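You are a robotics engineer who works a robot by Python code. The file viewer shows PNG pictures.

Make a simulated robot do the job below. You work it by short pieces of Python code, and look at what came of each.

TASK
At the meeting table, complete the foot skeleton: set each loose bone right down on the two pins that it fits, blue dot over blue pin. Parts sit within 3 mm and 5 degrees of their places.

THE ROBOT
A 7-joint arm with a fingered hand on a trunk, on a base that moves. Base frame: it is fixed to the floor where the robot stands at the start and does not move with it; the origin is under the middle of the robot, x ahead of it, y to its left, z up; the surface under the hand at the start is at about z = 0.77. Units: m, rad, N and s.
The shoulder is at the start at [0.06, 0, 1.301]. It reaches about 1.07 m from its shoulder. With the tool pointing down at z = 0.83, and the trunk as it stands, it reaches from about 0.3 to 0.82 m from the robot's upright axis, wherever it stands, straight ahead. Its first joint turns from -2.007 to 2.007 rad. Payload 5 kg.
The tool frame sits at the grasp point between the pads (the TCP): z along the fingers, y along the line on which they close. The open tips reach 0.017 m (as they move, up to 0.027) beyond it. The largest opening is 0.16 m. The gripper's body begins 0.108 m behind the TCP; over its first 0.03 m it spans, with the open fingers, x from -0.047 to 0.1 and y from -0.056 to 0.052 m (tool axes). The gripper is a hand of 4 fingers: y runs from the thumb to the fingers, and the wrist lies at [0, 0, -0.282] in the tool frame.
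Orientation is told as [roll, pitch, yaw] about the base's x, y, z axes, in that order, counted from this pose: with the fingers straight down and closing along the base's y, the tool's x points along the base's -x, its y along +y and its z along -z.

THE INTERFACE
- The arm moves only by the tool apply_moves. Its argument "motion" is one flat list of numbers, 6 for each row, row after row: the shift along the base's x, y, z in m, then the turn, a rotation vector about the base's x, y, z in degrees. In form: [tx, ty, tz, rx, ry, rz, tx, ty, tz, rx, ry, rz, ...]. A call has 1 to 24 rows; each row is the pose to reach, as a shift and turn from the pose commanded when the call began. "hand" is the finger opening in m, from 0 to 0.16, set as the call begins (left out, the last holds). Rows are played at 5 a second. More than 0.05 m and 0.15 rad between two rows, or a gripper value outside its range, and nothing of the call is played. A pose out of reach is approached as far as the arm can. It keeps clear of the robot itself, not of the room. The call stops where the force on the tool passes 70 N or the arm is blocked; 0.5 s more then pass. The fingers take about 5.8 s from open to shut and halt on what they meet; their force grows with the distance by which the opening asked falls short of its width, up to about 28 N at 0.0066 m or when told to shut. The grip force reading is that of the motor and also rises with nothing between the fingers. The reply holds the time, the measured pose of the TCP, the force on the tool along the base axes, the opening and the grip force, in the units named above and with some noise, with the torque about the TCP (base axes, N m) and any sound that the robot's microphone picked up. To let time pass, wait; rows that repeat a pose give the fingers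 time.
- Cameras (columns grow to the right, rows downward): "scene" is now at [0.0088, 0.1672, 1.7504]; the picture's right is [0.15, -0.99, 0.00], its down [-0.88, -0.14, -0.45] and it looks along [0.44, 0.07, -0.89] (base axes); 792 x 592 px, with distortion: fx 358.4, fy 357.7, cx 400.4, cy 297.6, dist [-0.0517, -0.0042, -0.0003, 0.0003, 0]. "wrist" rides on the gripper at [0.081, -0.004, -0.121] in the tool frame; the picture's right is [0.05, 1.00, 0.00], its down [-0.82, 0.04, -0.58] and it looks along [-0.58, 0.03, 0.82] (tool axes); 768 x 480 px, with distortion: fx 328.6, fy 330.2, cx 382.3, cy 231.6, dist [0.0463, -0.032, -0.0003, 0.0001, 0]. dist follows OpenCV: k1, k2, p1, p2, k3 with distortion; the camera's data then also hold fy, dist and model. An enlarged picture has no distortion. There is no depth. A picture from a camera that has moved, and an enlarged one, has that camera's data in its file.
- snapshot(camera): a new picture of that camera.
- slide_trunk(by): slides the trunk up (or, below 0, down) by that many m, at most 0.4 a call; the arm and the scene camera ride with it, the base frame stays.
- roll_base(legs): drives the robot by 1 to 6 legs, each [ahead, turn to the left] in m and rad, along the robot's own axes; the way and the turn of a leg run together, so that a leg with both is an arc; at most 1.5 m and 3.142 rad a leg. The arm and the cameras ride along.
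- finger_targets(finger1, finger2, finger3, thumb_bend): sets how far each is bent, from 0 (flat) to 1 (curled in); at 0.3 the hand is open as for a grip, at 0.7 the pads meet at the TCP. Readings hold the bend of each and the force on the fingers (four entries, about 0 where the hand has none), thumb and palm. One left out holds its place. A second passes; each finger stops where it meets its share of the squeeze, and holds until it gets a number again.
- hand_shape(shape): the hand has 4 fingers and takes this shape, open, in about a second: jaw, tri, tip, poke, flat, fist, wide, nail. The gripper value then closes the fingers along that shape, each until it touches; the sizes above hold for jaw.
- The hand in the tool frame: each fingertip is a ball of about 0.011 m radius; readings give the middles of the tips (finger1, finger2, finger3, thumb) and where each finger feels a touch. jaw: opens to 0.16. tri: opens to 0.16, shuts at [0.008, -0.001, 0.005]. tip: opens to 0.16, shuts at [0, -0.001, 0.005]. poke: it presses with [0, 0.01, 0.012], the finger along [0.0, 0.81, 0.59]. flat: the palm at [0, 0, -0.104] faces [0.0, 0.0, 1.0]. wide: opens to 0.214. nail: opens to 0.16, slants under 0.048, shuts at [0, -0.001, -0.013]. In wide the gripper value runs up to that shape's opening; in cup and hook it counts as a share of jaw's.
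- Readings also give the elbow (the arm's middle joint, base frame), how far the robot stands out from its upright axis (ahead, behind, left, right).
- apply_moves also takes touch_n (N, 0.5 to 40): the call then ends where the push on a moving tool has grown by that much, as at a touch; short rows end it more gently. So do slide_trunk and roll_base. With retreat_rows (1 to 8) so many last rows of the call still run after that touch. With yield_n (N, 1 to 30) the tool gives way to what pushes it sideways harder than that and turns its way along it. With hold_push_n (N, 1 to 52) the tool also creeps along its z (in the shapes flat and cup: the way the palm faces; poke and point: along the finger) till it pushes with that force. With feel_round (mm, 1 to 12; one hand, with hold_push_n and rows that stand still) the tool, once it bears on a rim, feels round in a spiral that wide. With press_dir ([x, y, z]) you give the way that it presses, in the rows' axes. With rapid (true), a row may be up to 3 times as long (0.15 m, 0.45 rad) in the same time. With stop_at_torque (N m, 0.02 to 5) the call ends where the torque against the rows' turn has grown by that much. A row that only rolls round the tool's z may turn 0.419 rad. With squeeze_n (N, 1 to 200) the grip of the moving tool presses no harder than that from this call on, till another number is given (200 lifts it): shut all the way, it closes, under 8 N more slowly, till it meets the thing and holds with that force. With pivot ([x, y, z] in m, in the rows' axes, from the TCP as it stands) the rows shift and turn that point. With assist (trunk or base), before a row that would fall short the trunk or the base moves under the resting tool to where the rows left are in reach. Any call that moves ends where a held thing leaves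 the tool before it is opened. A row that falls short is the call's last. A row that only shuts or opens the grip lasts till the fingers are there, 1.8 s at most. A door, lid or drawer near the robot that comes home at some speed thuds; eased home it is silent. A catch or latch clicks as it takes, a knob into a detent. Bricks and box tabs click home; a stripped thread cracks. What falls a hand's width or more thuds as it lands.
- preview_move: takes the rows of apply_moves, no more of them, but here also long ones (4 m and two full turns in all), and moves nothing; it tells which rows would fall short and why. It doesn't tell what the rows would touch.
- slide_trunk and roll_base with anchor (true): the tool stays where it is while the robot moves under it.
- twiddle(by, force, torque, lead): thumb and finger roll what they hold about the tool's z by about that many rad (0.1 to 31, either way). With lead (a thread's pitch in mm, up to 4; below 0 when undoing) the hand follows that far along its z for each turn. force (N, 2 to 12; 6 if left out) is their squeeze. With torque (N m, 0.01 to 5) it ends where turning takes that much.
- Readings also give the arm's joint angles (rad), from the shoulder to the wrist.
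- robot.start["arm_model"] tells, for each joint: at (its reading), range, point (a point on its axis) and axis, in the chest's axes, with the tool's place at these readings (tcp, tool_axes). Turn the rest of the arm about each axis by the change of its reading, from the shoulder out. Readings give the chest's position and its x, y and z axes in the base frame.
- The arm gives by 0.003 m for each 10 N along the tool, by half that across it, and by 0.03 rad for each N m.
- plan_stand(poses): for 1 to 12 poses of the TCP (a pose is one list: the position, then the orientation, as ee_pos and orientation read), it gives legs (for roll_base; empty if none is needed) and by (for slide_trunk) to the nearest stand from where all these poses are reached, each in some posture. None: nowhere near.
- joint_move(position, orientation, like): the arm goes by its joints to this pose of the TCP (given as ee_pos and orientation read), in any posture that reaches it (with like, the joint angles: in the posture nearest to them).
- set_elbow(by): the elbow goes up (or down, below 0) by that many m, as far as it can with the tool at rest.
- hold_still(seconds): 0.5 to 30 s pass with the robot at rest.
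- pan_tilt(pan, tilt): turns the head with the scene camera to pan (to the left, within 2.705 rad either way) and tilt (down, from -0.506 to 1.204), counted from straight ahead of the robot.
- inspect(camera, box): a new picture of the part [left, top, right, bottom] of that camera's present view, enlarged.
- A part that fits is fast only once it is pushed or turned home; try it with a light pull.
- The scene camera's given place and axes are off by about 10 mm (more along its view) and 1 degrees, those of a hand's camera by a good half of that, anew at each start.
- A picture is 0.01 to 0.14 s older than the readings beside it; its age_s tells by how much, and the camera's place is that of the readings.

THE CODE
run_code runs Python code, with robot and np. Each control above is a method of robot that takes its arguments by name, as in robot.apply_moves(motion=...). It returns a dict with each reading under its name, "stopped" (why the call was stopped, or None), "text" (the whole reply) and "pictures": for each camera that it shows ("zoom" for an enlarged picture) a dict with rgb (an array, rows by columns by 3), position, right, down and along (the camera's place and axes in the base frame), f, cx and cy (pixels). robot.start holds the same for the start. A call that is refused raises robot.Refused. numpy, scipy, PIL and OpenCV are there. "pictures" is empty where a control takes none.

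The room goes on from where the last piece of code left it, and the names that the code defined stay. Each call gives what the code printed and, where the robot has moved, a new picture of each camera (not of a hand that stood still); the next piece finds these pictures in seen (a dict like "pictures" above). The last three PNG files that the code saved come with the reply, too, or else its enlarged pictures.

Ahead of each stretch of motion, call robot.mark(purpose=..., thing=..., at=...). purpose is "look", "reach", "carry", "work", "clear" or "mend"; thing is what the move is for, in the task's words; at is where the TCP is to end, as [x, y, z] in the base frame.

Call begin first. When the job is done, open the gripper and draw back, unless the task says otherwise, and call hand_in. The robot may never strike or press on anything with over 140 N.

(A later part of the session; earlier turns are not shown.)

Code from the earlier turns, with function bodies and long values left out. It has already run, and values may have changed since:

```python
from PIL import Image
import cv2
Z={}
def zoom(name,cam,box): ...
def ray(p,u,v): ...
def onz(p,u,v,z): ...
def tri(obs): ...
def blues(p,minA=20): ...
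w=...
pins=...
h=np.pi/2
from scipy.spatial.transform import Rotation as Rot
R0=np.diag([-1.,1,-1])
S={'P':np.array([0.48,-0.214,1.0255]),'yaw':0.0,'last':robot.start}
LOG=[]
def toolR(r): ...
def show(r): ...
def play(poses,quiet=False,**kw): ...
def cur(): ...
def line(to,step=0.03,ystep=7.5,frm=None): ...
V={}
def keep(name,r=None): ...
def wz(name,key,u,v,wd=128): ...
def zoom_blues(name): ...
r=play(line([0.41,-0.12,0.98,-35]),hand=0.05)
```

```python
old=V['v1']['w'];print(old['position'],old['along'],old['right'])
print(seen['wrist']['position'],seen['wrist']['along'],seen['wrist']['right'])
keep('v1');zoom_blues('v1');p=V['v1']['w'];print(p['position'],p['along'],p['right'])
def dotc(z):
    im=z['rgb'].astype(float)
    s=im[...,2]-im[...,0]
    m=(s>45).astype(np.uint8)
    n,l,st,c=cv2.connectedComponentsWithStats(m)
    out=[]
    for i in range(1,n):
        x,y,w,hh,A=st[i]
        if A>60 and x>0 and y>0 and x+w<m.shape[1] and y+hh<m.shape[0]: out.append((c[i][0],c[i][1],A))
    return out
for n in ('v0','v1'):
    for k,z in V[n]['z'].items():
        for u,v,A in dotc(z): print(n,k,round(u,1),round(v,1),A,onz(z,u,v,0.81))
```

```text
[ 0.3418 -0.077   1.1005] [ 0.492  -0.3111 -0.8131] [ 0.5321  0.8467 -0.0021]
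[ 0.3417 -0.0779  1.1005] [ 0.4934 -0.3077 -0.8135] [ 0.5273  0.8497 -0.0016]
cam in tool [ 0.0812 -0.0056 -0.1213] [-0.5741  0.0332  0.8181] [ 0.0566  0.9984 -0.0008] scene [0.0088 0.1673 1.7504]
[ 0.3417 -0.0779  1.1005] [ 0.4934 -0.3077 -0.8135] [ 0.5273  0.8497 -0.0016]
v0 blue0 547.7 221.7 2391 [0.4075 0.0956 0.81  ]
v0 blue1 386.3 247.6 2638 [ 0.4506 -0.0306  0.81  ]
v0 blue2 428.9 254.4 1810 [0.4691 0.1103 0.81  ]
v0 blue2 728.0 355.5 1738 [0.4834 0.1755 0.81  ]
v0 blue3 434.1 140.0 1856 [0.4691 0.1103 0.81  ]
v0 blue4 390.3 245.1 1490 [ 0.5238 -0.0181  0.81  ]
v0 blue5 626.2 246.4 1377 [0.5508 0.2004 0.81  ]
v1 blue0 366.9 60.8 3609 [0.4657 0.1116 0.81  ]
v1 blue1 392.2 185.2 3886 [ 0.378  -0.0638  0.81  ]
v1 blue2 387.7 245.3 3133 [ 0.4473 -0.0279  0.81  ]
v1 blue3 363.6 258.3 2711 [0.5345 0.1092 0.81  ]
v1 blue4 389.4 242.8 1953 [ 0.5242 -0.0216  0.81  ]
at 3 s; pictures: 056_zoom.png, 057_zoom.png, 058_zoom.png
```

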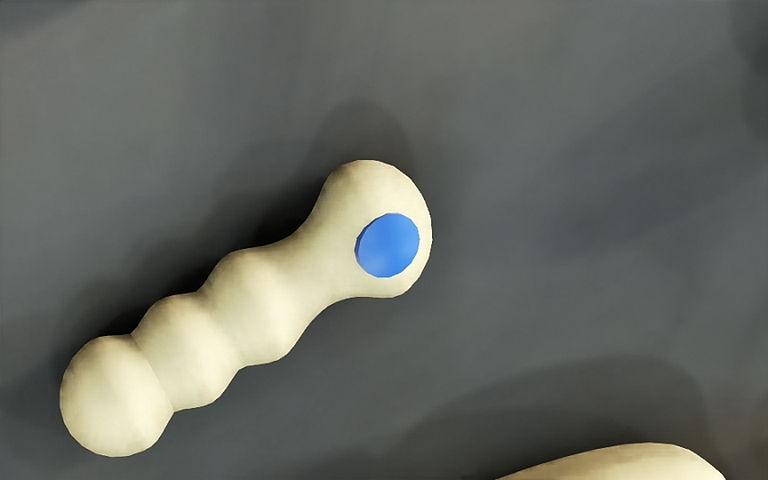

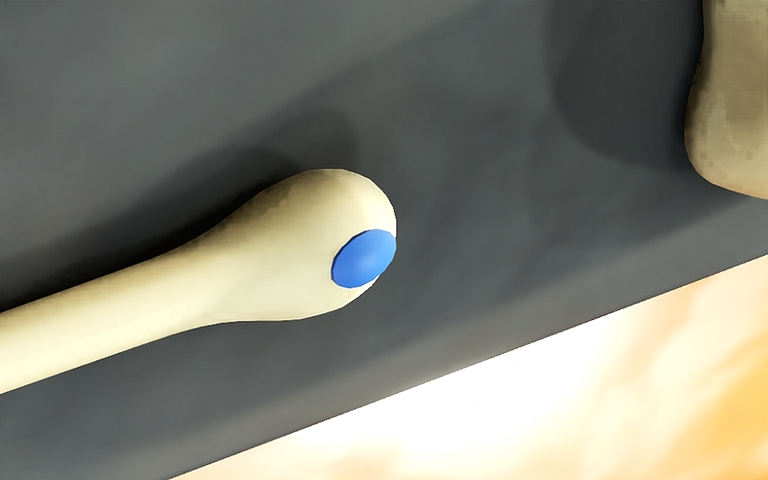

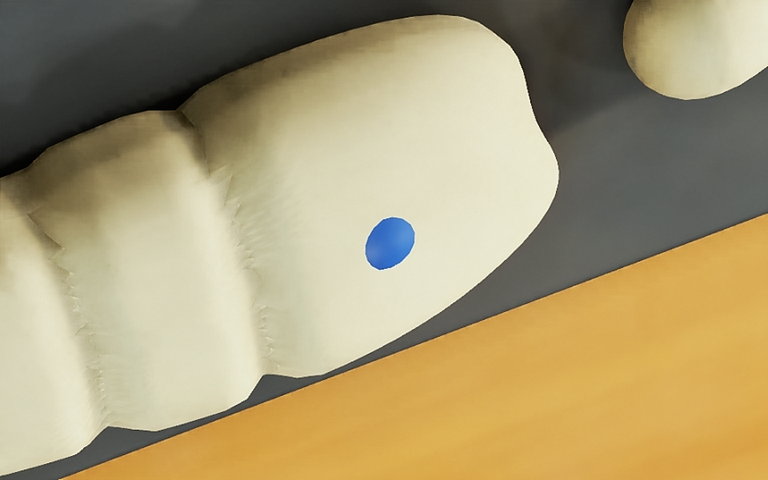

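```python
from scipy.optimize import least_squares
def meta(p): return {k:v for k,v in p.items() if k!='rgb'}
def Rc(p):
    M=np.array([p['right'],p['down'],p['along']]).T; U,_,W=np.linalg.svd(M); return U@W
def norm(p,u,v):
    if 'dist' in p:
        K=np.array([[p['f'],0,p['cx']],[0,p['fy'],p['cy']],[0,0,1]])
        return cv2.undistortPointsIter(np.array([[[u,v]]],float),K,np.array(p['dist']),None,None,(3,50,1e-10))[0,0] if hasattr(cv2,'undistortPointsIter') else cv2.undistortPoints(np.array([[[u,v]]],float),K,np.array(p['dist']))[0,0]
    return np.array([(u-p['cx'])/p['f'],(v-p['cy'])/p['f']])
OBS=[]  # (view, cam, point, xy, sigma)
POSE={}
def addobs(view,cam,p,pt,u,v,sig=None):
    POSE[view]=(np.array(p['position']),Rc(p),cam)
    OBS[:]=[o for o in OBS if not(o[0]==view and o[2]==pt)]
    OBS.append((view,cam,pt,norm(p,u,v),sig or (0.0006 if cam=='w' else 0.00025)))
CAL={'w':np.zeros(6),'s':np.zeros(6)};PT={};DV={}
def campose(p,cam,view=None):
    R=Rc(p);c=CAL[cam];o=np.array(p['position'])+R@c[:3];R=R@Rot.from_rotvec(c[3:]).as_matrix()
    if view in DV: o=o+DV[view][:3];R=Rot.from_rotvec(DV[view][3:]).as_matrix()@R
    return o,R
def cray(p,cam,u,v,view=None):
    o,R=campose(p,cam,view);d=R@np.array([*norm(p,u,v),1]);return o,d/np.linalg.norm(d)
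def conz(p,cam,u,v,z,view=None):
    o,d=cray(p,cam,u,v,view);return o+d*(z-o[2])/d[2]
def proj(p,cam,X,view=None):
    o,R=campose(p,cam,view);Y=(np.atleast_2d(X)-o)@R;x=Y[:,0]/Y[:,2];y=Y[:,1]/Y[:,2]
    if 'dist' in p:
        k1,k2,p1,p2,k3=p['dist'];r2=x*x+y*y;f=1+k1*r2+k2*r2*r2
        x,y=x*f+2*p1*x*y+p2*(r2+2*x*x),y*f+p1*(r2+2*y*y)+2*p2*x*y
    out=np.c_[x*p['f']+p['cx'],y*p.get('fy',p['f'])+p['cy']]
    return out if np.ndim(X)==2 else out[0]
EXTRA=[]
def BA(sp=0.0003,sr=0.001,verbose=True):
    pts=sorted({o[2] for o in OBS});views=sorted({o[0] for o in OBS})
    for o in OBS:
        if o[2] not in PT:
            P,R,c=POSE[o[0]];R=R@Rot.from_rotvec(CAL[c][3:]).as_matrix();d=R@np.array([*o[3],1]);PT[o[2]]=P+d*(0.8-P[2])/d[2]
    pi=np.array([pts.index(o[2]) for o in OBS]);vi=np.array([views.index(o[0]) for o in OBS])
    xy=np.array([o[3] for o in OBS]);sg=np.array([o[4] for o in OBS])
    P0=np.array([POSE[v][0] for v in views]);RR=np.array([POSE[v][1] for v in views]);isw=np.array([POSE[v][2]=='w' for v in views])
    nv=len(views)
    def f(x):
        c=np.where(isw[:,None],x[:6],x[6:12]);dv=x[12:12+6*nv].reshape(-1,6);X=x[12+6*nv:].reshape(-1,3)
        o=P0+np.einsum('vij,vj->vi',RR,c[:,:3])+dv[:,:3]
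        R=Rot.from_rotvec(dv[:,3:]).as_matrix()@RR@Rot.from_rotvec(c[:,3:]).as_matrix()
        Y=np.einsum('oj,oji->oi',X[pi]-o[vi],R[vi])
        e=(Y[:,:2]/Y[:,2:]-xy)/sg[:,None]
        e=e/np.sqrt(np.sqrt(1+(e**2).sum(1,keepdims=True)/6))
        D=dict(zip(pts,X));ex=[np.atleast_1d(g(D,x[:6],x[6:12])) for g in EXTRA]
        return np.concatenate([e.ravel(),x[:3]/0.004,x[3:6]/0.007,x[6:9]/0.01,x[9:12]/0.017,(dv[:,:3]/sp).ravel(),(dv[:,3:]/sr).ravel()]+ex)
    x0=np.concatenate([CAL['w'],CAL['s']]+[DV.get(v,np.zeros(6)) for v in views]+[PT[k] for k in pts])
    s=least_squares(f,x0,x_scale=0.001,method='lm')
    x=s.x;sd=np.sqrt(np.abs(np.diag(np.linalg.pinv(s.jac.T@s.jac))))
    CAL['w']=x[:6].copy();CAL['s']=x[6:12].copy()
    for i,v in enumerate(views): DV[v]=x[12+6*i:18+6*i].copy()
    for i,k in enumerate(pts): PT[k]=x[12+6*nv+3*i:][:3].copy()
    print('chi2',round(2*s.cost,1),'dof',len(s.fun)-len(x))
    print('w',CAL['w']*1e3,'+-',sd[:6]*1e3);print('s',CAL['s']*1e3,'+-',sd[6:12]*1e3)
    e=s.fun[:2*len(OBS)].reshape(-1,2)
    for o,ee in zip(OBS,e):
        if np.linalg.norm(ee)>2.5: print('  big',o[0],o[2],ee)
    if verbose:
        for v in views: print(v,(DV[v]*1e3).round(2))
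        for i,k in enumerate(pts): print(k,PT[k],(sd[12+6*nv+3*i:][:3]*1e3).round(1),(pi==i).sum())
names=['talus','A','mid','T1','B','ta','C','tb','tc','td','D','M1']
for n,(u,v,A) in zip(names,blues(Z['mat0'])): PT['d_'+n]=onz(Z['mat0'],u,v,0.8)
for k in ('m1','m2','m3','m4'):
    for u,v,A in dotc(Z[k]):
        X=onz(Z[k],u,v,0.8);n=min(names,key=lambda n:np.linalg.norm(PT['d_'+n]-X));addobs('s0','s',Z[k],'d_'+n,u,v)
def add_dots(view,names=names,tol=0.045):
    for k,z in V[view]['z'].items():
        for u,v,A in dotc(z):
            dd={n:np.linalg.norm(conz(z,'w',u,v,PT['d_'+n][2])-PT['d_'+n]) for n in names}
            n=min(dd,key=dd.get)
            if dd[n]<tol: addobs(view,'w',z,'d_'+n,u,v)
add_dots('v0');add_dots('v1')
print([(o[0],o[2]) for o in OBS])
EXTRA=[lambda D,cw,cs:[(D['d_'+n][2]-D['d_B'][2])/0.003 for n in ('A','C','D','ta','tb','tc','td','T1')]+[(D['d_M1'][2]-D['d_B'][2]-0.004)/0.004]]
BA()
```

```text
[('s0', 'd_talus'), ('s0', 'd_A'), ('s0', 'd_T1'), ('s0', 'd_mid'), ('s0', 'd_B'), ('s0', 'd_C'), ('s0', 'd_tc'), ('s0', 'd_ta'), ('s0', 'd_tb'), ('s0', 'd_td'), ('s0', 'd_D'), ('s0', 'd_M1'), ('v0', 'd_tb'), ('v0', 'd_ta'), ('v0', 'd_T1'), ('v0', 'd_B'), ('v0', 'd_mid'), ('v1', 'd_B'), ('v1', 'd_td'), ('v1', 'd_ta'), ('v1', 'd_A'), ('v1', 'd_mid')]
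chi2 7.5 dof 17
w [ 0.7814  0.6318 -0.494   4.4248  1.4384 -4.1399] +- [2.3631 3.1626 3.2633 4.728  4.7466 5.9358]
s [ -8.3892   3.7093   3.61    -8.1598 -13.6456  19.1879] +- [8.3116 6.9849 7.8354 6.6153 7.6729 6.2887]
s0 [-0.    0.01 -0.    0.07  0.04 -0.04]
v0 [-0.02 -0.    0.01 -0.12  0.08  0.19]
v1 [ 0.02 -0.   -0.    0.07 -0.04 -0.11]
d_A [0.538  0.1158 0.8027] [1.7 2.  5.5] 2
d_B [0.4678 0.1185 0.8022] [1.8 2.1 5.5] 3
d_C [0.4141 0.1739 0.8022] [2.6 2.6 6.2] 1
d_D [0.3278 0.0603 0.8022] [2.7 2.2 6.2] 1
d_M1 [0.3287 0.0019 0.8062] [2.8 2.1 6.8] 1
d_T1 [0.4814 0.1813 0.8053] [2.  2.5 5.6] 2
d_mid [ 0.5194 -0.0211  0.8162] [1.3 1.3 5.2] 3
d_ta [ 0.4498 -0.0249  0.8011] [1.6 1.4 5.3] 3
d_talus [0.5127 0.188  0.8723] [2.7 2.5 1.6] 1
d_tb [0.405  0.1054 0.8   ] [2.1 2.1 5.5] 2
d_tc [0.3507 0.2485 0.8022] [3.  3.3 6.2] 1
d_td [ 0.3783 -0.0623  0.8019] [2.1 1.7 5.3] 2
at 3 s; pictures: none, as the robot has not moved
```

```python
def ortho(p,cam,view,z,x0,x1,y0,y1,res=0.00025):
    xs=np.arange(x1,x0,-res);ys=np.arange(y1,y0,-res)
    X,Y=np.meshgrid(xs,ys,indexing='ij')
    uv=proj(p,cam,np.c_[X.ravel(),Y.ravel(),np.full(X.size,z)],view).reshape(*X.shape,2).astype(np.float32)
    return cv2.remap(np.ascontiguousarray(p['rgb']),uv[...,0],uv[...,1],cv2.INTER_CUBIC)
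def bonemask(p):
    im=p['rgb'].astype(float);R_,G_,B_=im[...,0],im[...,1],im[...,2]
    m=((R_>105)&(R_-B_>14)&(B_/np.maximum(R_,1)>0.58)&(G_/np.maximum(R_,1)>0.88))|(R_>190)&(B_>170)|(B_-R_>30)
    m=cv2.morphologyEx(m.astype(np.uint8),cv2.MORPH_CLOSE,np.ones((7,7),np.uint8))
    return cv2.morphologyEx(m,cv2.MORPH_OPEN,np.ones((5,5),np.uint8))
p=Z['mat0'];m=bonemask(p);n,l=cv2.connectedComponents(m)
BN={}
for nme,(u,v,A) in zip(names,blues(p)):
    c=max(cv2.findContours((l==l[int(v),int(u)]).astype(np.uint8),cv2.RETR_EXTERNAL,cv2.CHAIN_APPROX_NONE)[0],key=len)[:,0]
    X=np.array([conz(p,'s',a_,b_,0.792) for a_,b_ in c])[:,:2]
    mo=cv2.moments((X*1000).astype(np.float32));ang=0.5*np.arctan2(2*mo['mu11'],mo['mu20']-mo['mu02']);d=np.array([np.cos(ang),np.sin(ang)])
    cen=np.array([mo['m10'],mo['m01']])/mo['m00']/1000
    if (cen-conz(p,'s',u,v,0.802)[:2])@d<0:d=-d
    s=(X-cen)@d;t=(X-cen)@[-d[1],d[0]]
    BN[nme]=dict(c=cen+d*(s.max()+s.min())/2,yaw=np.degrees(np.arctan2(d[1],d[0])),L=np.ptp(s))
    print(nme,BN[nme]['c'],round(BN[nme]['yaw'],1),'L',round(np.ptp(s)*1e3,1),'W',round(np.ptp(t)*1e3,1),'midW',round(np.ptp(t[abs(s)<0.002])*1e3,1))
for k,(u,v) in pins.items():
    A=conz(Z['board0'],'s',*u,0.797);B=conz(Z['board0'],'s',*v,0.797);print(k,A,B,np.linalg.norm(B-A).round(4),np.degrees(np.arctan2(*(B-A)[1::-1])).round(1))
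Image.fromarray(ortho(Z['mat0'],'s','s0',0.792,0.27,0.61,-0.14,0.31,0.0004)).save('a.png')
Image.fromarray(ortho(Z['board0'],'s','s0',0.792,0.32,0.62,0.3,0.75,0.0004)).save('b.png')
```

```text
talus [0.5512 0.206 ] 80.9 L 77.4 W 58.8 midW 58.0
A [0.5316 0.0746] -99.6 L 101.3 W 25.0 midW 14.0
mid [ 0.5578 -0.0627] -46.5 L 173.2 W 158.4 midW 126.1
T1 [0.4822 0.2113] 90.2 L 80.7 W 28.2 midW 21.4
B [0.4667 0.0823] -92.7 L 90.2 W 23.7 midW 13.5
ta [ 0.4513 -0.0452] -86.1 L 57.5 W 20.4 midW 16.6
C [0.4162 0.2186] 87.3 L 107.3 W 23.4 midW 13.2
tb [0.4135 0.0907] -58.9 L 52.2 W 20.9 midW 17.1
tc [0.3508 0.2251] -90.6 L 63.8 W 20.4 midW 16.6
td [ 0.3863 -0.0369] 73.3 L 69.7 W 21.6 midW 17.4
D [0.3365 0.0982] 77.5 L 95.4 W 23.2 midW 13.2
M1 [ 0.3224 -0.0313] -101.9 L 91.9 W 31.0 midW 17.6
mid [0.4466 0.5712 0.797 ] [0.5088 0.564  0.797 ] 0.0626 -6.6
M1 [0.5336 0.5138 0.797 ] [0.532  0.4474 0.797 ] 0.0664 -91.3
M2 [0.4967 0.5145 0.797 ] [0.4907 0.4263 0.797 ] 0.0884 -93.9
M3 [0.4668 0.5207 0.797 ] [0.456 0.439 0.797] 0.0824 -97.5
M4 [0.4376 0.5274 0.797 ] [0.4228 0.4522 0.797 ] 0.0766 -101.1
M5 [0.4076 0.5336 0.797 ] [0.3891 0.4648 0.797 ] 0.0713 -105.0
T1 [0.5308 0.4148 0.797 ] [0.5292 0.3563 0.797 ] 0.0585 -91.6
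T2 [0.4873 0.4005 0.797 ] [0.4837 0.3488 0.797 ] 0.0519 -94.0
T3 [0.452  0.4141 0.797 ] [0.4457 0.3683 0.797 ] 0.0462 -97.9
T4 [0.4169 0.4271 0.797 ] [0.4093 0.3881 0.797 ] 0.0397 -101.0
T5 [0.3811 0.4407 0.797 ] [0.3725 0.4071 0.797 ] 0.0347 -104.3
at 3 s; pictures: a.png, b.png
```

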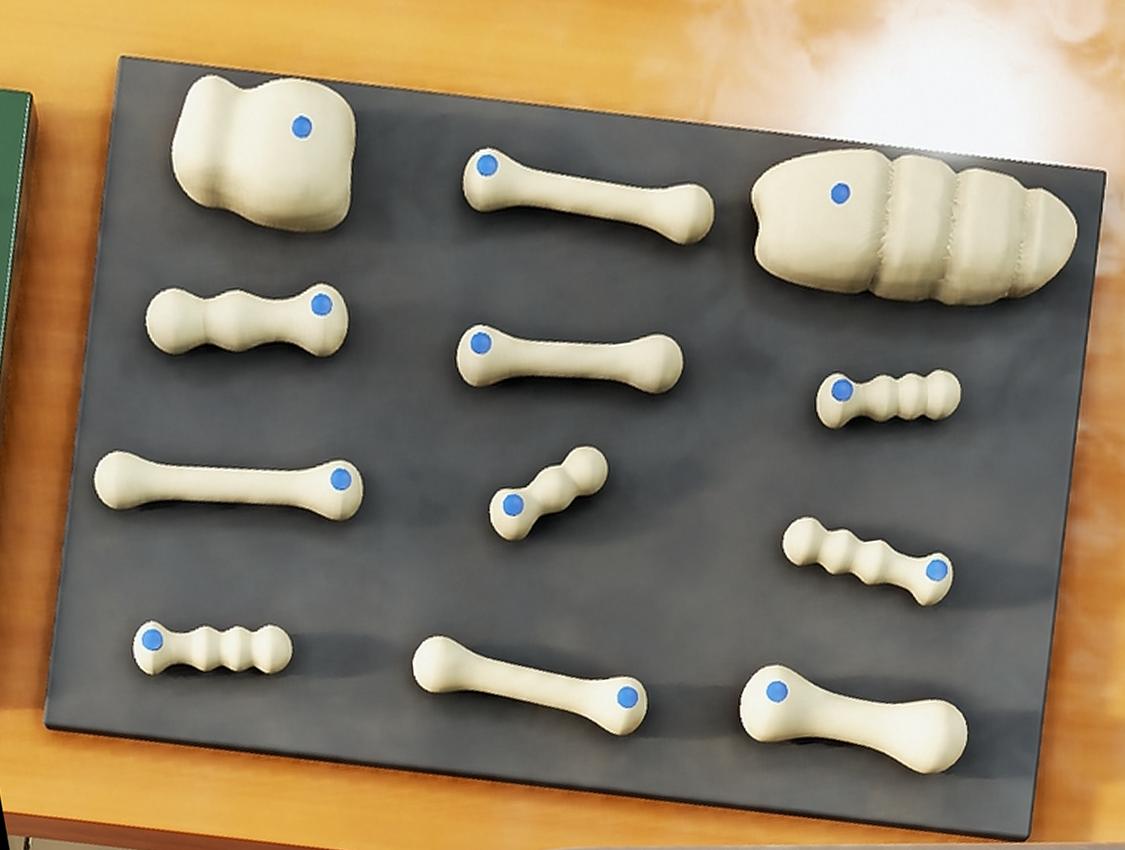

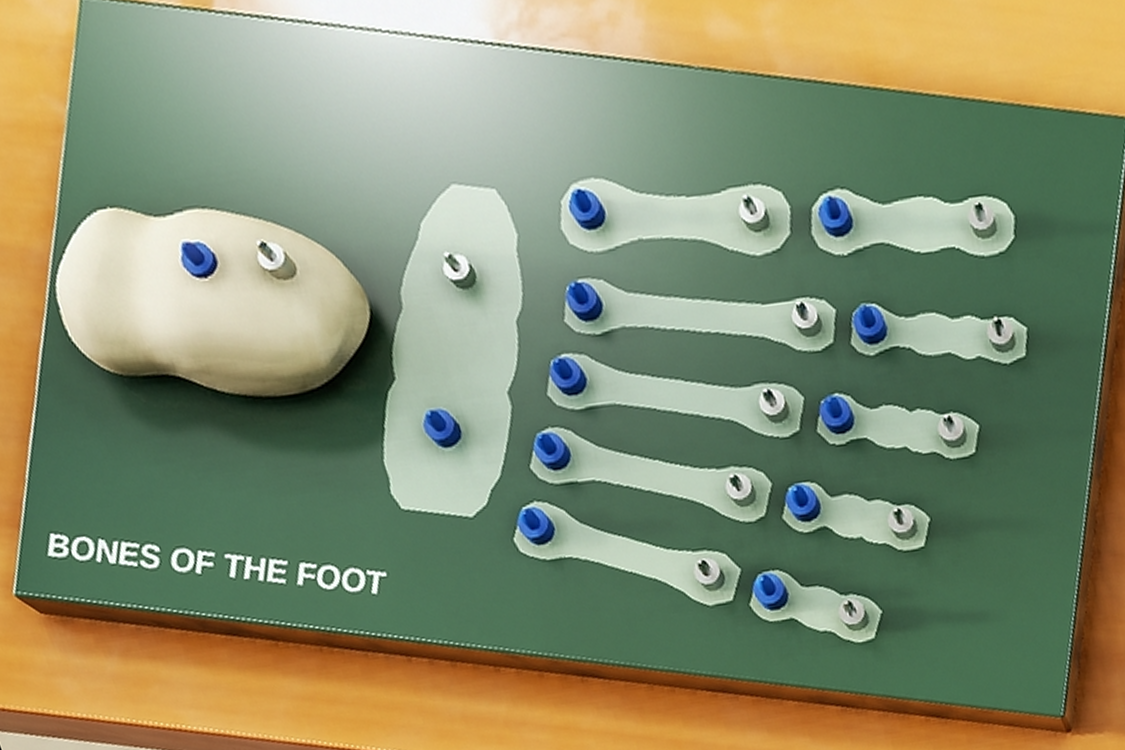

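```python
ren={'C':'M2','A':'M3','D':'M4','B':'M5','td':'T2','tc':'T3','ta':'T4','tb':'T5'}
names=[ren.get(n,n) for n in names]
BN={ren.get(k,k):v for k,v in BN.items()}
for k in list(PT): 
    if k[2:] in ren: PT['d_'+ren[k[2:]]]=PT.pop(k)
OBS[:]=[(o[0],o[1],'d_'+ren.get(o[2][2:],o[2][2:]),o[3],o[4]) for o in OBS]
PT['d_talus']=conz(Z['mat0'],'s',246.55,87.41,0.816)
add_dots('v0')
EXTRA=[lambda D,cw,cs:[(D['d_'+n][2]-D['d_M5'][2])/0.0005 for n in ('M2','M3','M4')]+[(D['d_'+n][2]-D['d_T5'][2])/0.0005 for n in ('T2','T3','T4')]+[(D['d_M1'][2]-D['d_M5'][2]-0.004)/0.004]]
w=V['v0']['w'];CT_R=R0.T@Rc(w);CT_p=np.array([0.0812,-0.0044,-0.1207])
def toolcam(p):
    q=dict(p);q['position']=CT_p;q['right'],q['down'],q['along']=CT_R.T;return q
q=toolcam(V['v1']['w'])
for nme,uv,x in [('f tip',(461,226),0),('f k1',(520,233),0.012),('f k2',(610,317),0.013),('t tip',(272,217),0),('t k1',(229,224),0.014),('t k2',(97,300),0.016)]:
    o,d=cray(q,'w',*uv);print(nme,o+d*(x-o[0])/d[0])
zoom('hand1','scene',[495,235,615,325])
wz('v1','tips',370,250,420)
```

```text
Traceback (most recent call last):
  File "code12", line 9, in <module>
    add_dots('v0')
    ~~~~~~~~^^^^^^
  File "code10", line 74, in add_dots
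    dd={n:np.linalg.norm(conz(z,'w',u,v,PT['d_'+n][2])-PT['d_'+n]) for n in names}
                                        ~~^^^^^^^^
KeyError: 'd_A'
at 3 s; pictures: none, as the robot has not moved
```

```python
add_dots('v0',names)
EXTRA=[lambda D,cw,cs:[(D['d_'+n][2]-D['d_M5'][2])/0.0005 for n in ('M2','M3','M4')]+[(D['d_'+n][2]-D['d_T5'][2])/0.0005 for n in ('T2','T3','T4')]+[(D['d_M1'][2]-D['d_M5'][2]-0.004)/0.004]]
w=V['v0']['w'];CT_R=R0.T@Rc(w);CT_p=np.array([0.0812,-0.0044,-0.1207])
def toolcam(p):
    q=dict(p);q['position']=CT_p;q['right'],q['down'],q['along']=CT_R.T;return q
q=toolcam(V['v1']['w'])
for nme,uv,x in [('f tip',(461,226),0),('f k1',(520,233),0.012),('f k2',(610,317),0.013),('t tip',(272,217),0),('t k1',(229,224),0.014),('t k2',(97,300),0.016)]:
    o,d=cray(q,'w',*uv);print(nme,o+d*(x-o[0])/d[0])
zoom('hand1','scene',[495,235,615,325])
z=robot.inspect(camera='wrist',box=[160,120,580,382])
```

```text
f tip [0.     0.0362 0.0017]
f k1 [ 0.012   0.0521 -0.0194]
f k2 [ 0.013   0.0627 -0.0597]
t tip [ 0.     -0.0481  0.0014]
t k1 [ 0.014  -0.0535 -0.0256]
t k2 [ 0.016  -0.0706 -0.0638]
at 3 s; pictures: 059_zoom.png, 060_zoom.png
```

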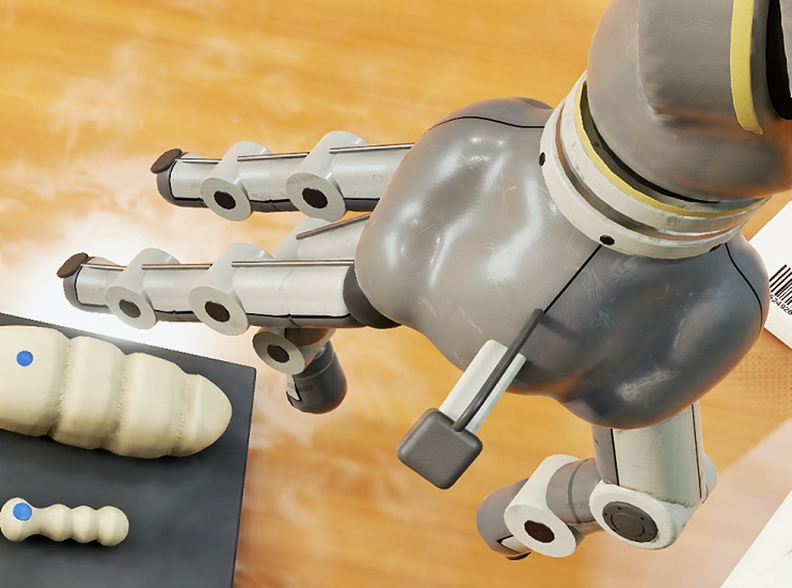

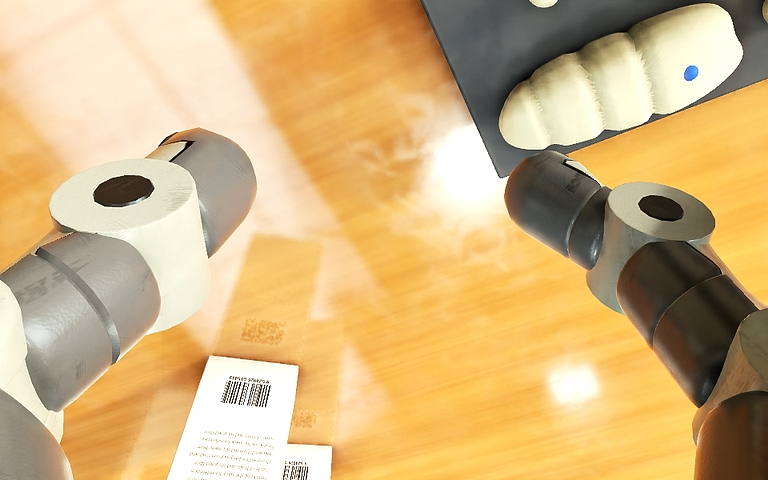

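```python
S['roll']=0.0;S['pitch']=0.0
def Rof(p): return Rot.from_euler('xyz',[p[4],p[5],p[3]],degrees=True)
def full(p):
    p=list(p);c=cur();return np.array(p+list(c[len(p):]),float)
def cur(): return np.array([*S['P'],S['yaw'],S['roll'],S['pitch']])
def setcur(p): S['P']=np.array(p[:3],float);S['yaw'],S['roll'],S['pitch']=map(float,p[3:6])
def meas(r):
    o=np.degrees(r['orientation']);y=o[2]+360*round((S['yaw']-o[2])/360);return np.array([*r['ee_pos'],y,o[0],o[1]])
def rows_of(poses):
    c=cur();rows=[]
    for p in poses:
        p=full(p);rows+=[*(p[:3]-c[:3]),*(Rof(p)*Rof(c).inv()).as_rotvec(degrees=True)]
    return [float(x) for x in rows]
def play(poses,quiet=False,**kw):
    poses=[full(p) for p in poses]
    r=robot.apply_moves(motion=rows_of(poses),**kw)
    setcur(poses[-1])
    if r['stopped'] or 'hold_push_n' in kw or 'yield_n' in kw: setcur(meas(r))
    S['last']=r;LOG.append(({k:v for k,v in r.items() if k!='pictures'},cur()))
    if not quiet: show(r)
    return r
def line(to,step=0.03,ystep=7.5,frm=None):
    a=cur() if frm is None else full(frm);b=full(to)
    n=int(max(1,np.ceil(np.linalg.norm(b[:3]-a[:3])/step-1e-9),np.ceil(np.linalg.norm(b[3:]-a[3:])/ystep)))
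    return [a+(b-a)*(i+1)/n for i in range(n)]
def toolpose(p):
    R=Rc(p)@CT_R.T;P=np.array(p['position'])-R@CT_p;e=Rot.from_matrix(R@R0.T).as_euler('xyz',degrees=True)
    return np.array([*P,e[2],e[0],e[1]])
def keep(name):
    w=robot.snapshot(camera='wrist')['pictures']['wrist']; s=robot.snapshot(camera='scene')['pictures']['scene']
    V[name]={'r':{k:v for k,v in S['last'].items() if k!='pictures'},'w':w,'s':s,'cmd':cur(),'z':{}}
    print(name,'tool by cam',toolpose(w),'cmd',cur(),'scene',s['position'])
print(robot.preview_move(motion=rows_of([[0.345,-0.035,0.93,-88,5],[0.322,-0.031,0.85,-102,8],[0.322,-0.031,0.79,-102,8]]))['text'])
r=play(line([0.345,-0.035,0.93,-88,5]),hand=0.034)
```

```text
would fall short: row 1, 2, 3 (row 1: joint 4 at its end (1 is at the shoulder); short by 0.026 m and 0.209 rad; another posture of the arm reaches the last pose; with assist the robot looks for a place from which the rows are in reach)
fingertips at the last pose, as now bent (base frame): [[0.443, -0.026, 0.817], [0.358, -0.039, 0.789], [0.431, -0.085, 0.817], [0.282, -0.023, 0.779]]
t 4.9 stop None | pos [ 0.3606 -0.0534  0.9412] rpy [  3.67   0.23 -76.43] F [0.9, 0.0, -0.3] T [-0.04, -0.04, 0.03] w 0.034 g 0.2
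   ff [0.0, 0.0, 0.0, 0.0, 0.0, 0.1] tips [[0.0304, 0.1249, -0.0144], [0.0, 0.0271, 0.0059], [-0.0299, 0.1253, -0.0156], [0.0009, -0.028, 0.0045]] q [0.278, 0.543, 0.073, 2.559, 0.403, -0.019, -0.846] chest [-0.0004, 0.0005, 1.3011]
at 5 s; pictures: scene, wrist
```

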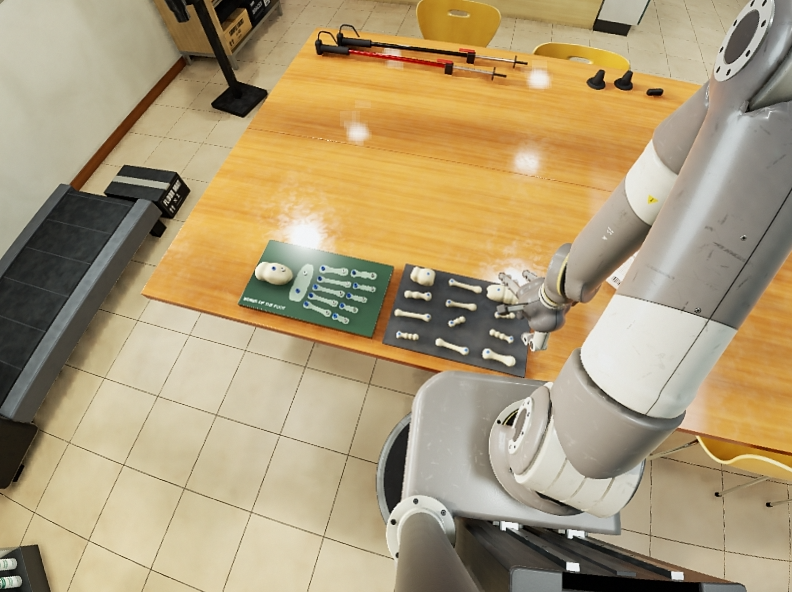

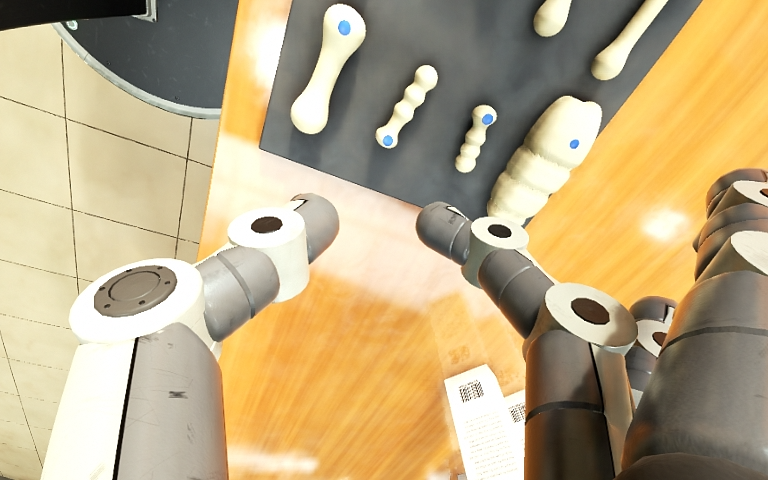

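```python
print(r['text'])
keep('v2');zoom_blues('v2');add_dots('v2',names)
z=wz('v2','M1',328,70,240)
z=wz('v2','corner',259,148)
print(robot.preview_move(motion=[0,0,-0.02,0,0,0])['text'])
BA()
```

```text
time_s: 4.9
ee_pos: [0.3606, -0.0534, 0.9412]
orientation: [0.064, 0.004, -1.334]
ft_force: [0.9, 0.0, -0.3]
ft_torque: [-0.04, -0.04, 0.03]
gripper_width: 0.034
grasp_force: 0.2
shape: tip
bend: [0.01, 0.62, 0.01, 0.61]
finger forces: [0.0, 0.0, 0.0, 0.0, 0.0, 0.1]
fingertips: [[0.0304, 0.1249, -0.0144], [0.0, 0.0271, 0.0059], [-0.0299, 0.1253, -0.0156], [0.0009, -0.028, 0.0045]]
joint angles: [0.278, 0.543, 0.073, 2.559, 0.403, -0.019, -0.846]
elbow: [0.2834, -0.0604, 1.6127]
out of reach, approached as far as the arm can: row 7 (row 7: joint 4 at its end (1 is at the shoulder); short by 0.012 m and 0.087 rad)
joints allow a turn about the tool's z of: [4.887, -4.189]
trunk travel left (down, up): [-0.91, 0.08]
robot x, y, heading: [-0.002, 0.001, 0.0]
stands out: [0.504, 0.302, 0.345, 0.345]
chest position: [-0.0004, 0.0005, 1.3011]
chest axes: [[1.0, 0.0, 0.0001], [0.0, 1.0, 0.0004], [-0.0001, -0.0004, 1.0]]
head pan, tilt: [0.154, 1.105]
v2 tool by cam [  0.3608  -0.0541   0.9408 -76.5886   3.8514   0.2516] cmd [  0.345  -0.035   0.93  -88.      5.      0.   ] scene [0.0086 0.1666 1.7504]
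every row is in reach
fingertips at the last pose, as now bent (base frame): [[0.474, 0.004, 0.943], [0.387, -0.048, 0.916], [0.488, -0.054, 0.943], [0.332, -0.061, 0.914]]
chi2 11.7 dof 25
w [ 0.6887  2.0529 -0.1873  8.1061  4.9272 -1.0578] +- [1.6401 2.4405 3.2239 3.7447 3.8424 4.9809]
s [-12.9381   4.8402   9.0014  -5.2041  -8.065   22.3314] +- [5.5306 6.0551 6.7619 5.6873 5.0549 5.4043]
s0 [-0.    0.01 -0.01  0.06  0.03 -0.06]
v0 [ 0.04  0.01  0.03  0.1  -0.15 -0.02]
v1 [-0.08  0.01  0.1   0.29  0.18 -0.43]
v2 [ 0.05 -0.03 -0.11 -0.07  0.15  0.52]
d_M1 [0.3285 0.0038 0.8117] [1.5 1.2 4.5] 2
d_M2 [0.4146 0.1735 0.806 ] [1.6 1.8 4.5] 1
d_M3 [0.5375 0.1153 0.8064] [1.2 1.3 4.5] 2
d_M4 [0.3285 0.0613 0.806 ] [1.6 1.4 4.5] 1
d_M5 [0.4678 0.1181 0.806 ] [1.1 1.3 4.5] 3
d_T1 [0.4814 0.1805 0.8094] [1.4 1.8 4.5] 2
d_T2 [ 0.3789 -0.0613  0.8036] [1.1 1.  4.5] 3
d_T3 [0.3529 0.248  0.8037] [2.1 2.4 4.5] 1
d_T4 [ 0.4499 -0.0243  0.8039] [0.7 0.7 4.4] 4
d_T5 [0.4053 0.1056 0.8037] [1.2 1.4 4.5] 2
d_mid [ 0.519  -0.0207  0.8191] [0.6 0.6 4.3] 4
d_talus [0.5428 0.1877 0.8235] [1.5 1.8 4.5] 2
at 5 s; pictures: scene, wrist, 069_zoom.png, 070_zoom.png, 071_zoom.png
```

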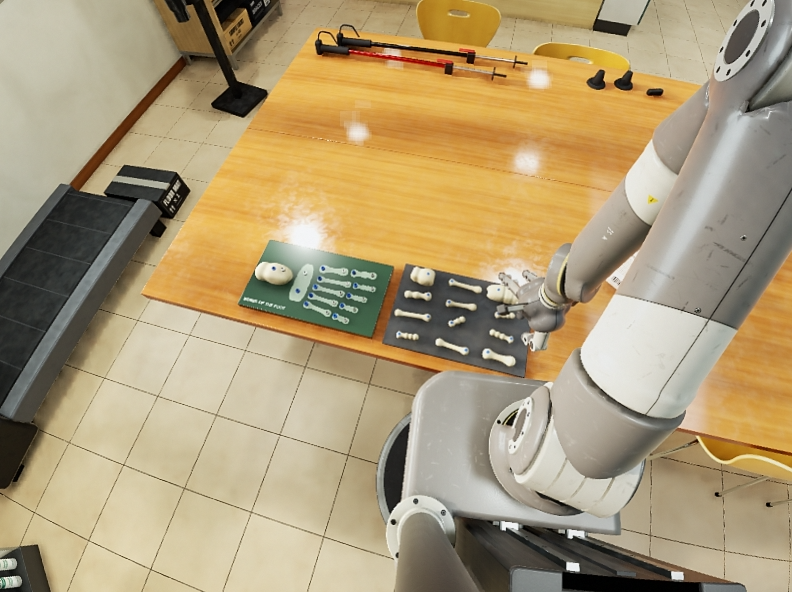

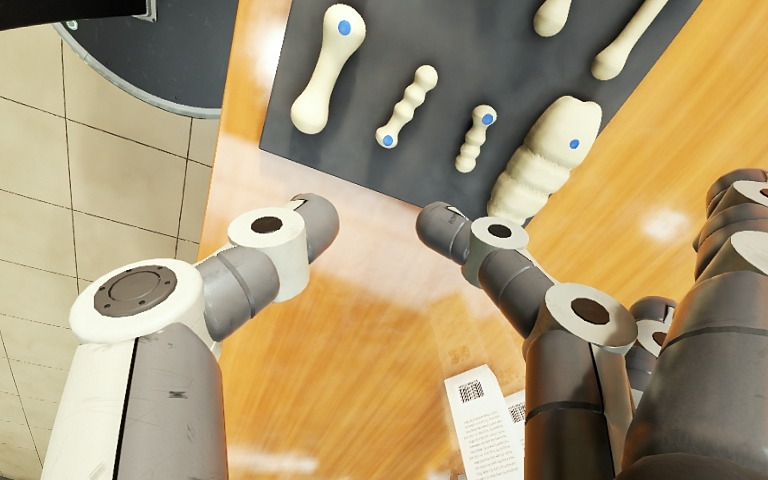

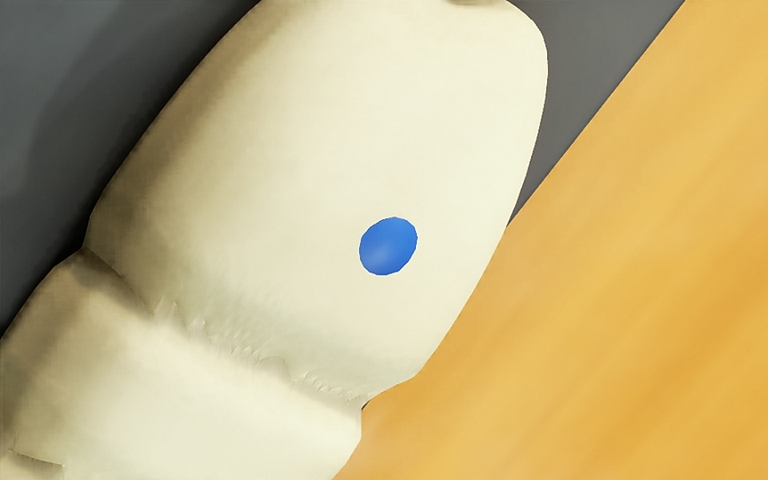

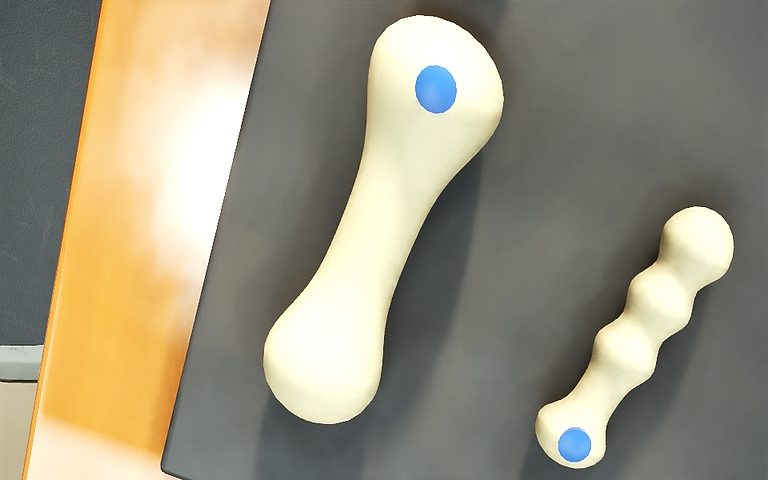

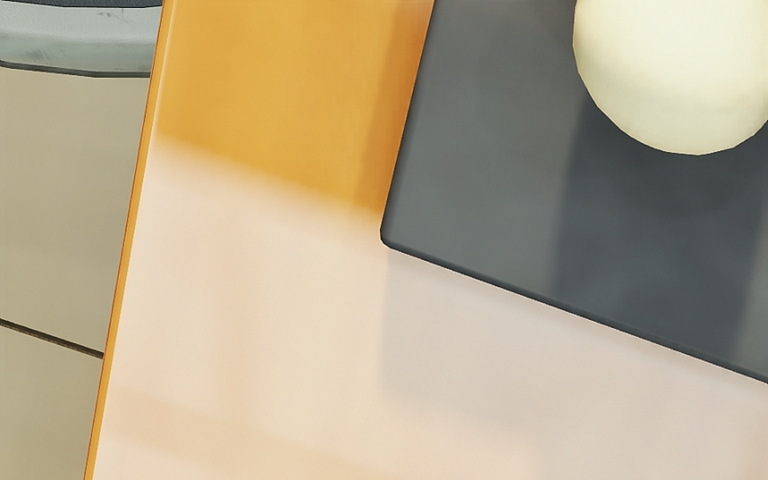

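```python
setcur([0.3607,-0.0540,0.9408,-76.6,3.8,0.2])
ztips=robot.inspect(camera='wrist',box=[270,160,490,297])['pictures']['zoom'];V['v2']['tipz']=ztips
def sphere_outline(p,cam,C,r,view=None,n=72):
    o,R=campose(p,cam,view);d=np.array(C)-o;L=np.linalg.norm(d);d/=L
    a=np.cross(d,[0.3,0.5,0.8]);a/=np.linalg.norm(a);b=np.cross(d,a);t=np.linspace(0,2*np.pi,n)
    rr=r*np.sqrt(1-r*r/L/L);c=np.array(C)-d*r*r/L
    return proj(p,cam,c+rr*(np.outer(np.cos(t),a)+np.outer(np.sin(t),b)),view)
def draw(im,uv,col=(255,0,0),sc=1,off=(0,0)):
    for u,v in uv: cv2.circle(im,(int(round((u-off[0]+0.5)*sc-0.5)),int(round((v-off[1]+0.5)*sc-0.5))),1,col,-1)
q=toolcam(ztips);im=cv2.resize(ztips['rgb'],None,fx=2,fy=2,interpolation=cv2.INTER_CUBIC)
draw(im,sphere_outline(q,'w',[0,0.0271,0.0059],0.011),sc=2);draw(im,sphere_outline(q,'w',[0,-0.0288,0.0045],0.011),sc=2);draw(im,sphere_outline(q,'w',[0,-0.0288,0.0045],0.013),(0,255,0),sc=2)
Image.fromarray(im).save('a.png')
q=toolcam(V['v0']['w']);im=cv2.resize(q['rgb'],None,fx=5,fy=5,interpolation=cv2.INTER_CUBIC)
for C in [[0.03,0.0906,0.0068],[0,0.0906,0.0068],[-0.03,0.0906,0.0068],[0,-0.0927,0.0036]]: draw(im,sphere_outline(q,'w',C,0.011),sc=5)
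draw(im,sphere_outline(q,'w',C,0.013),(0,255,0),sc=5)
Image.fromarray(np.hstack([im[600:1600,500:1100],im[600:1600,2550:3350]])).save('b.png')
```

```text
at 5 s; pictures: a.png, b.png
```

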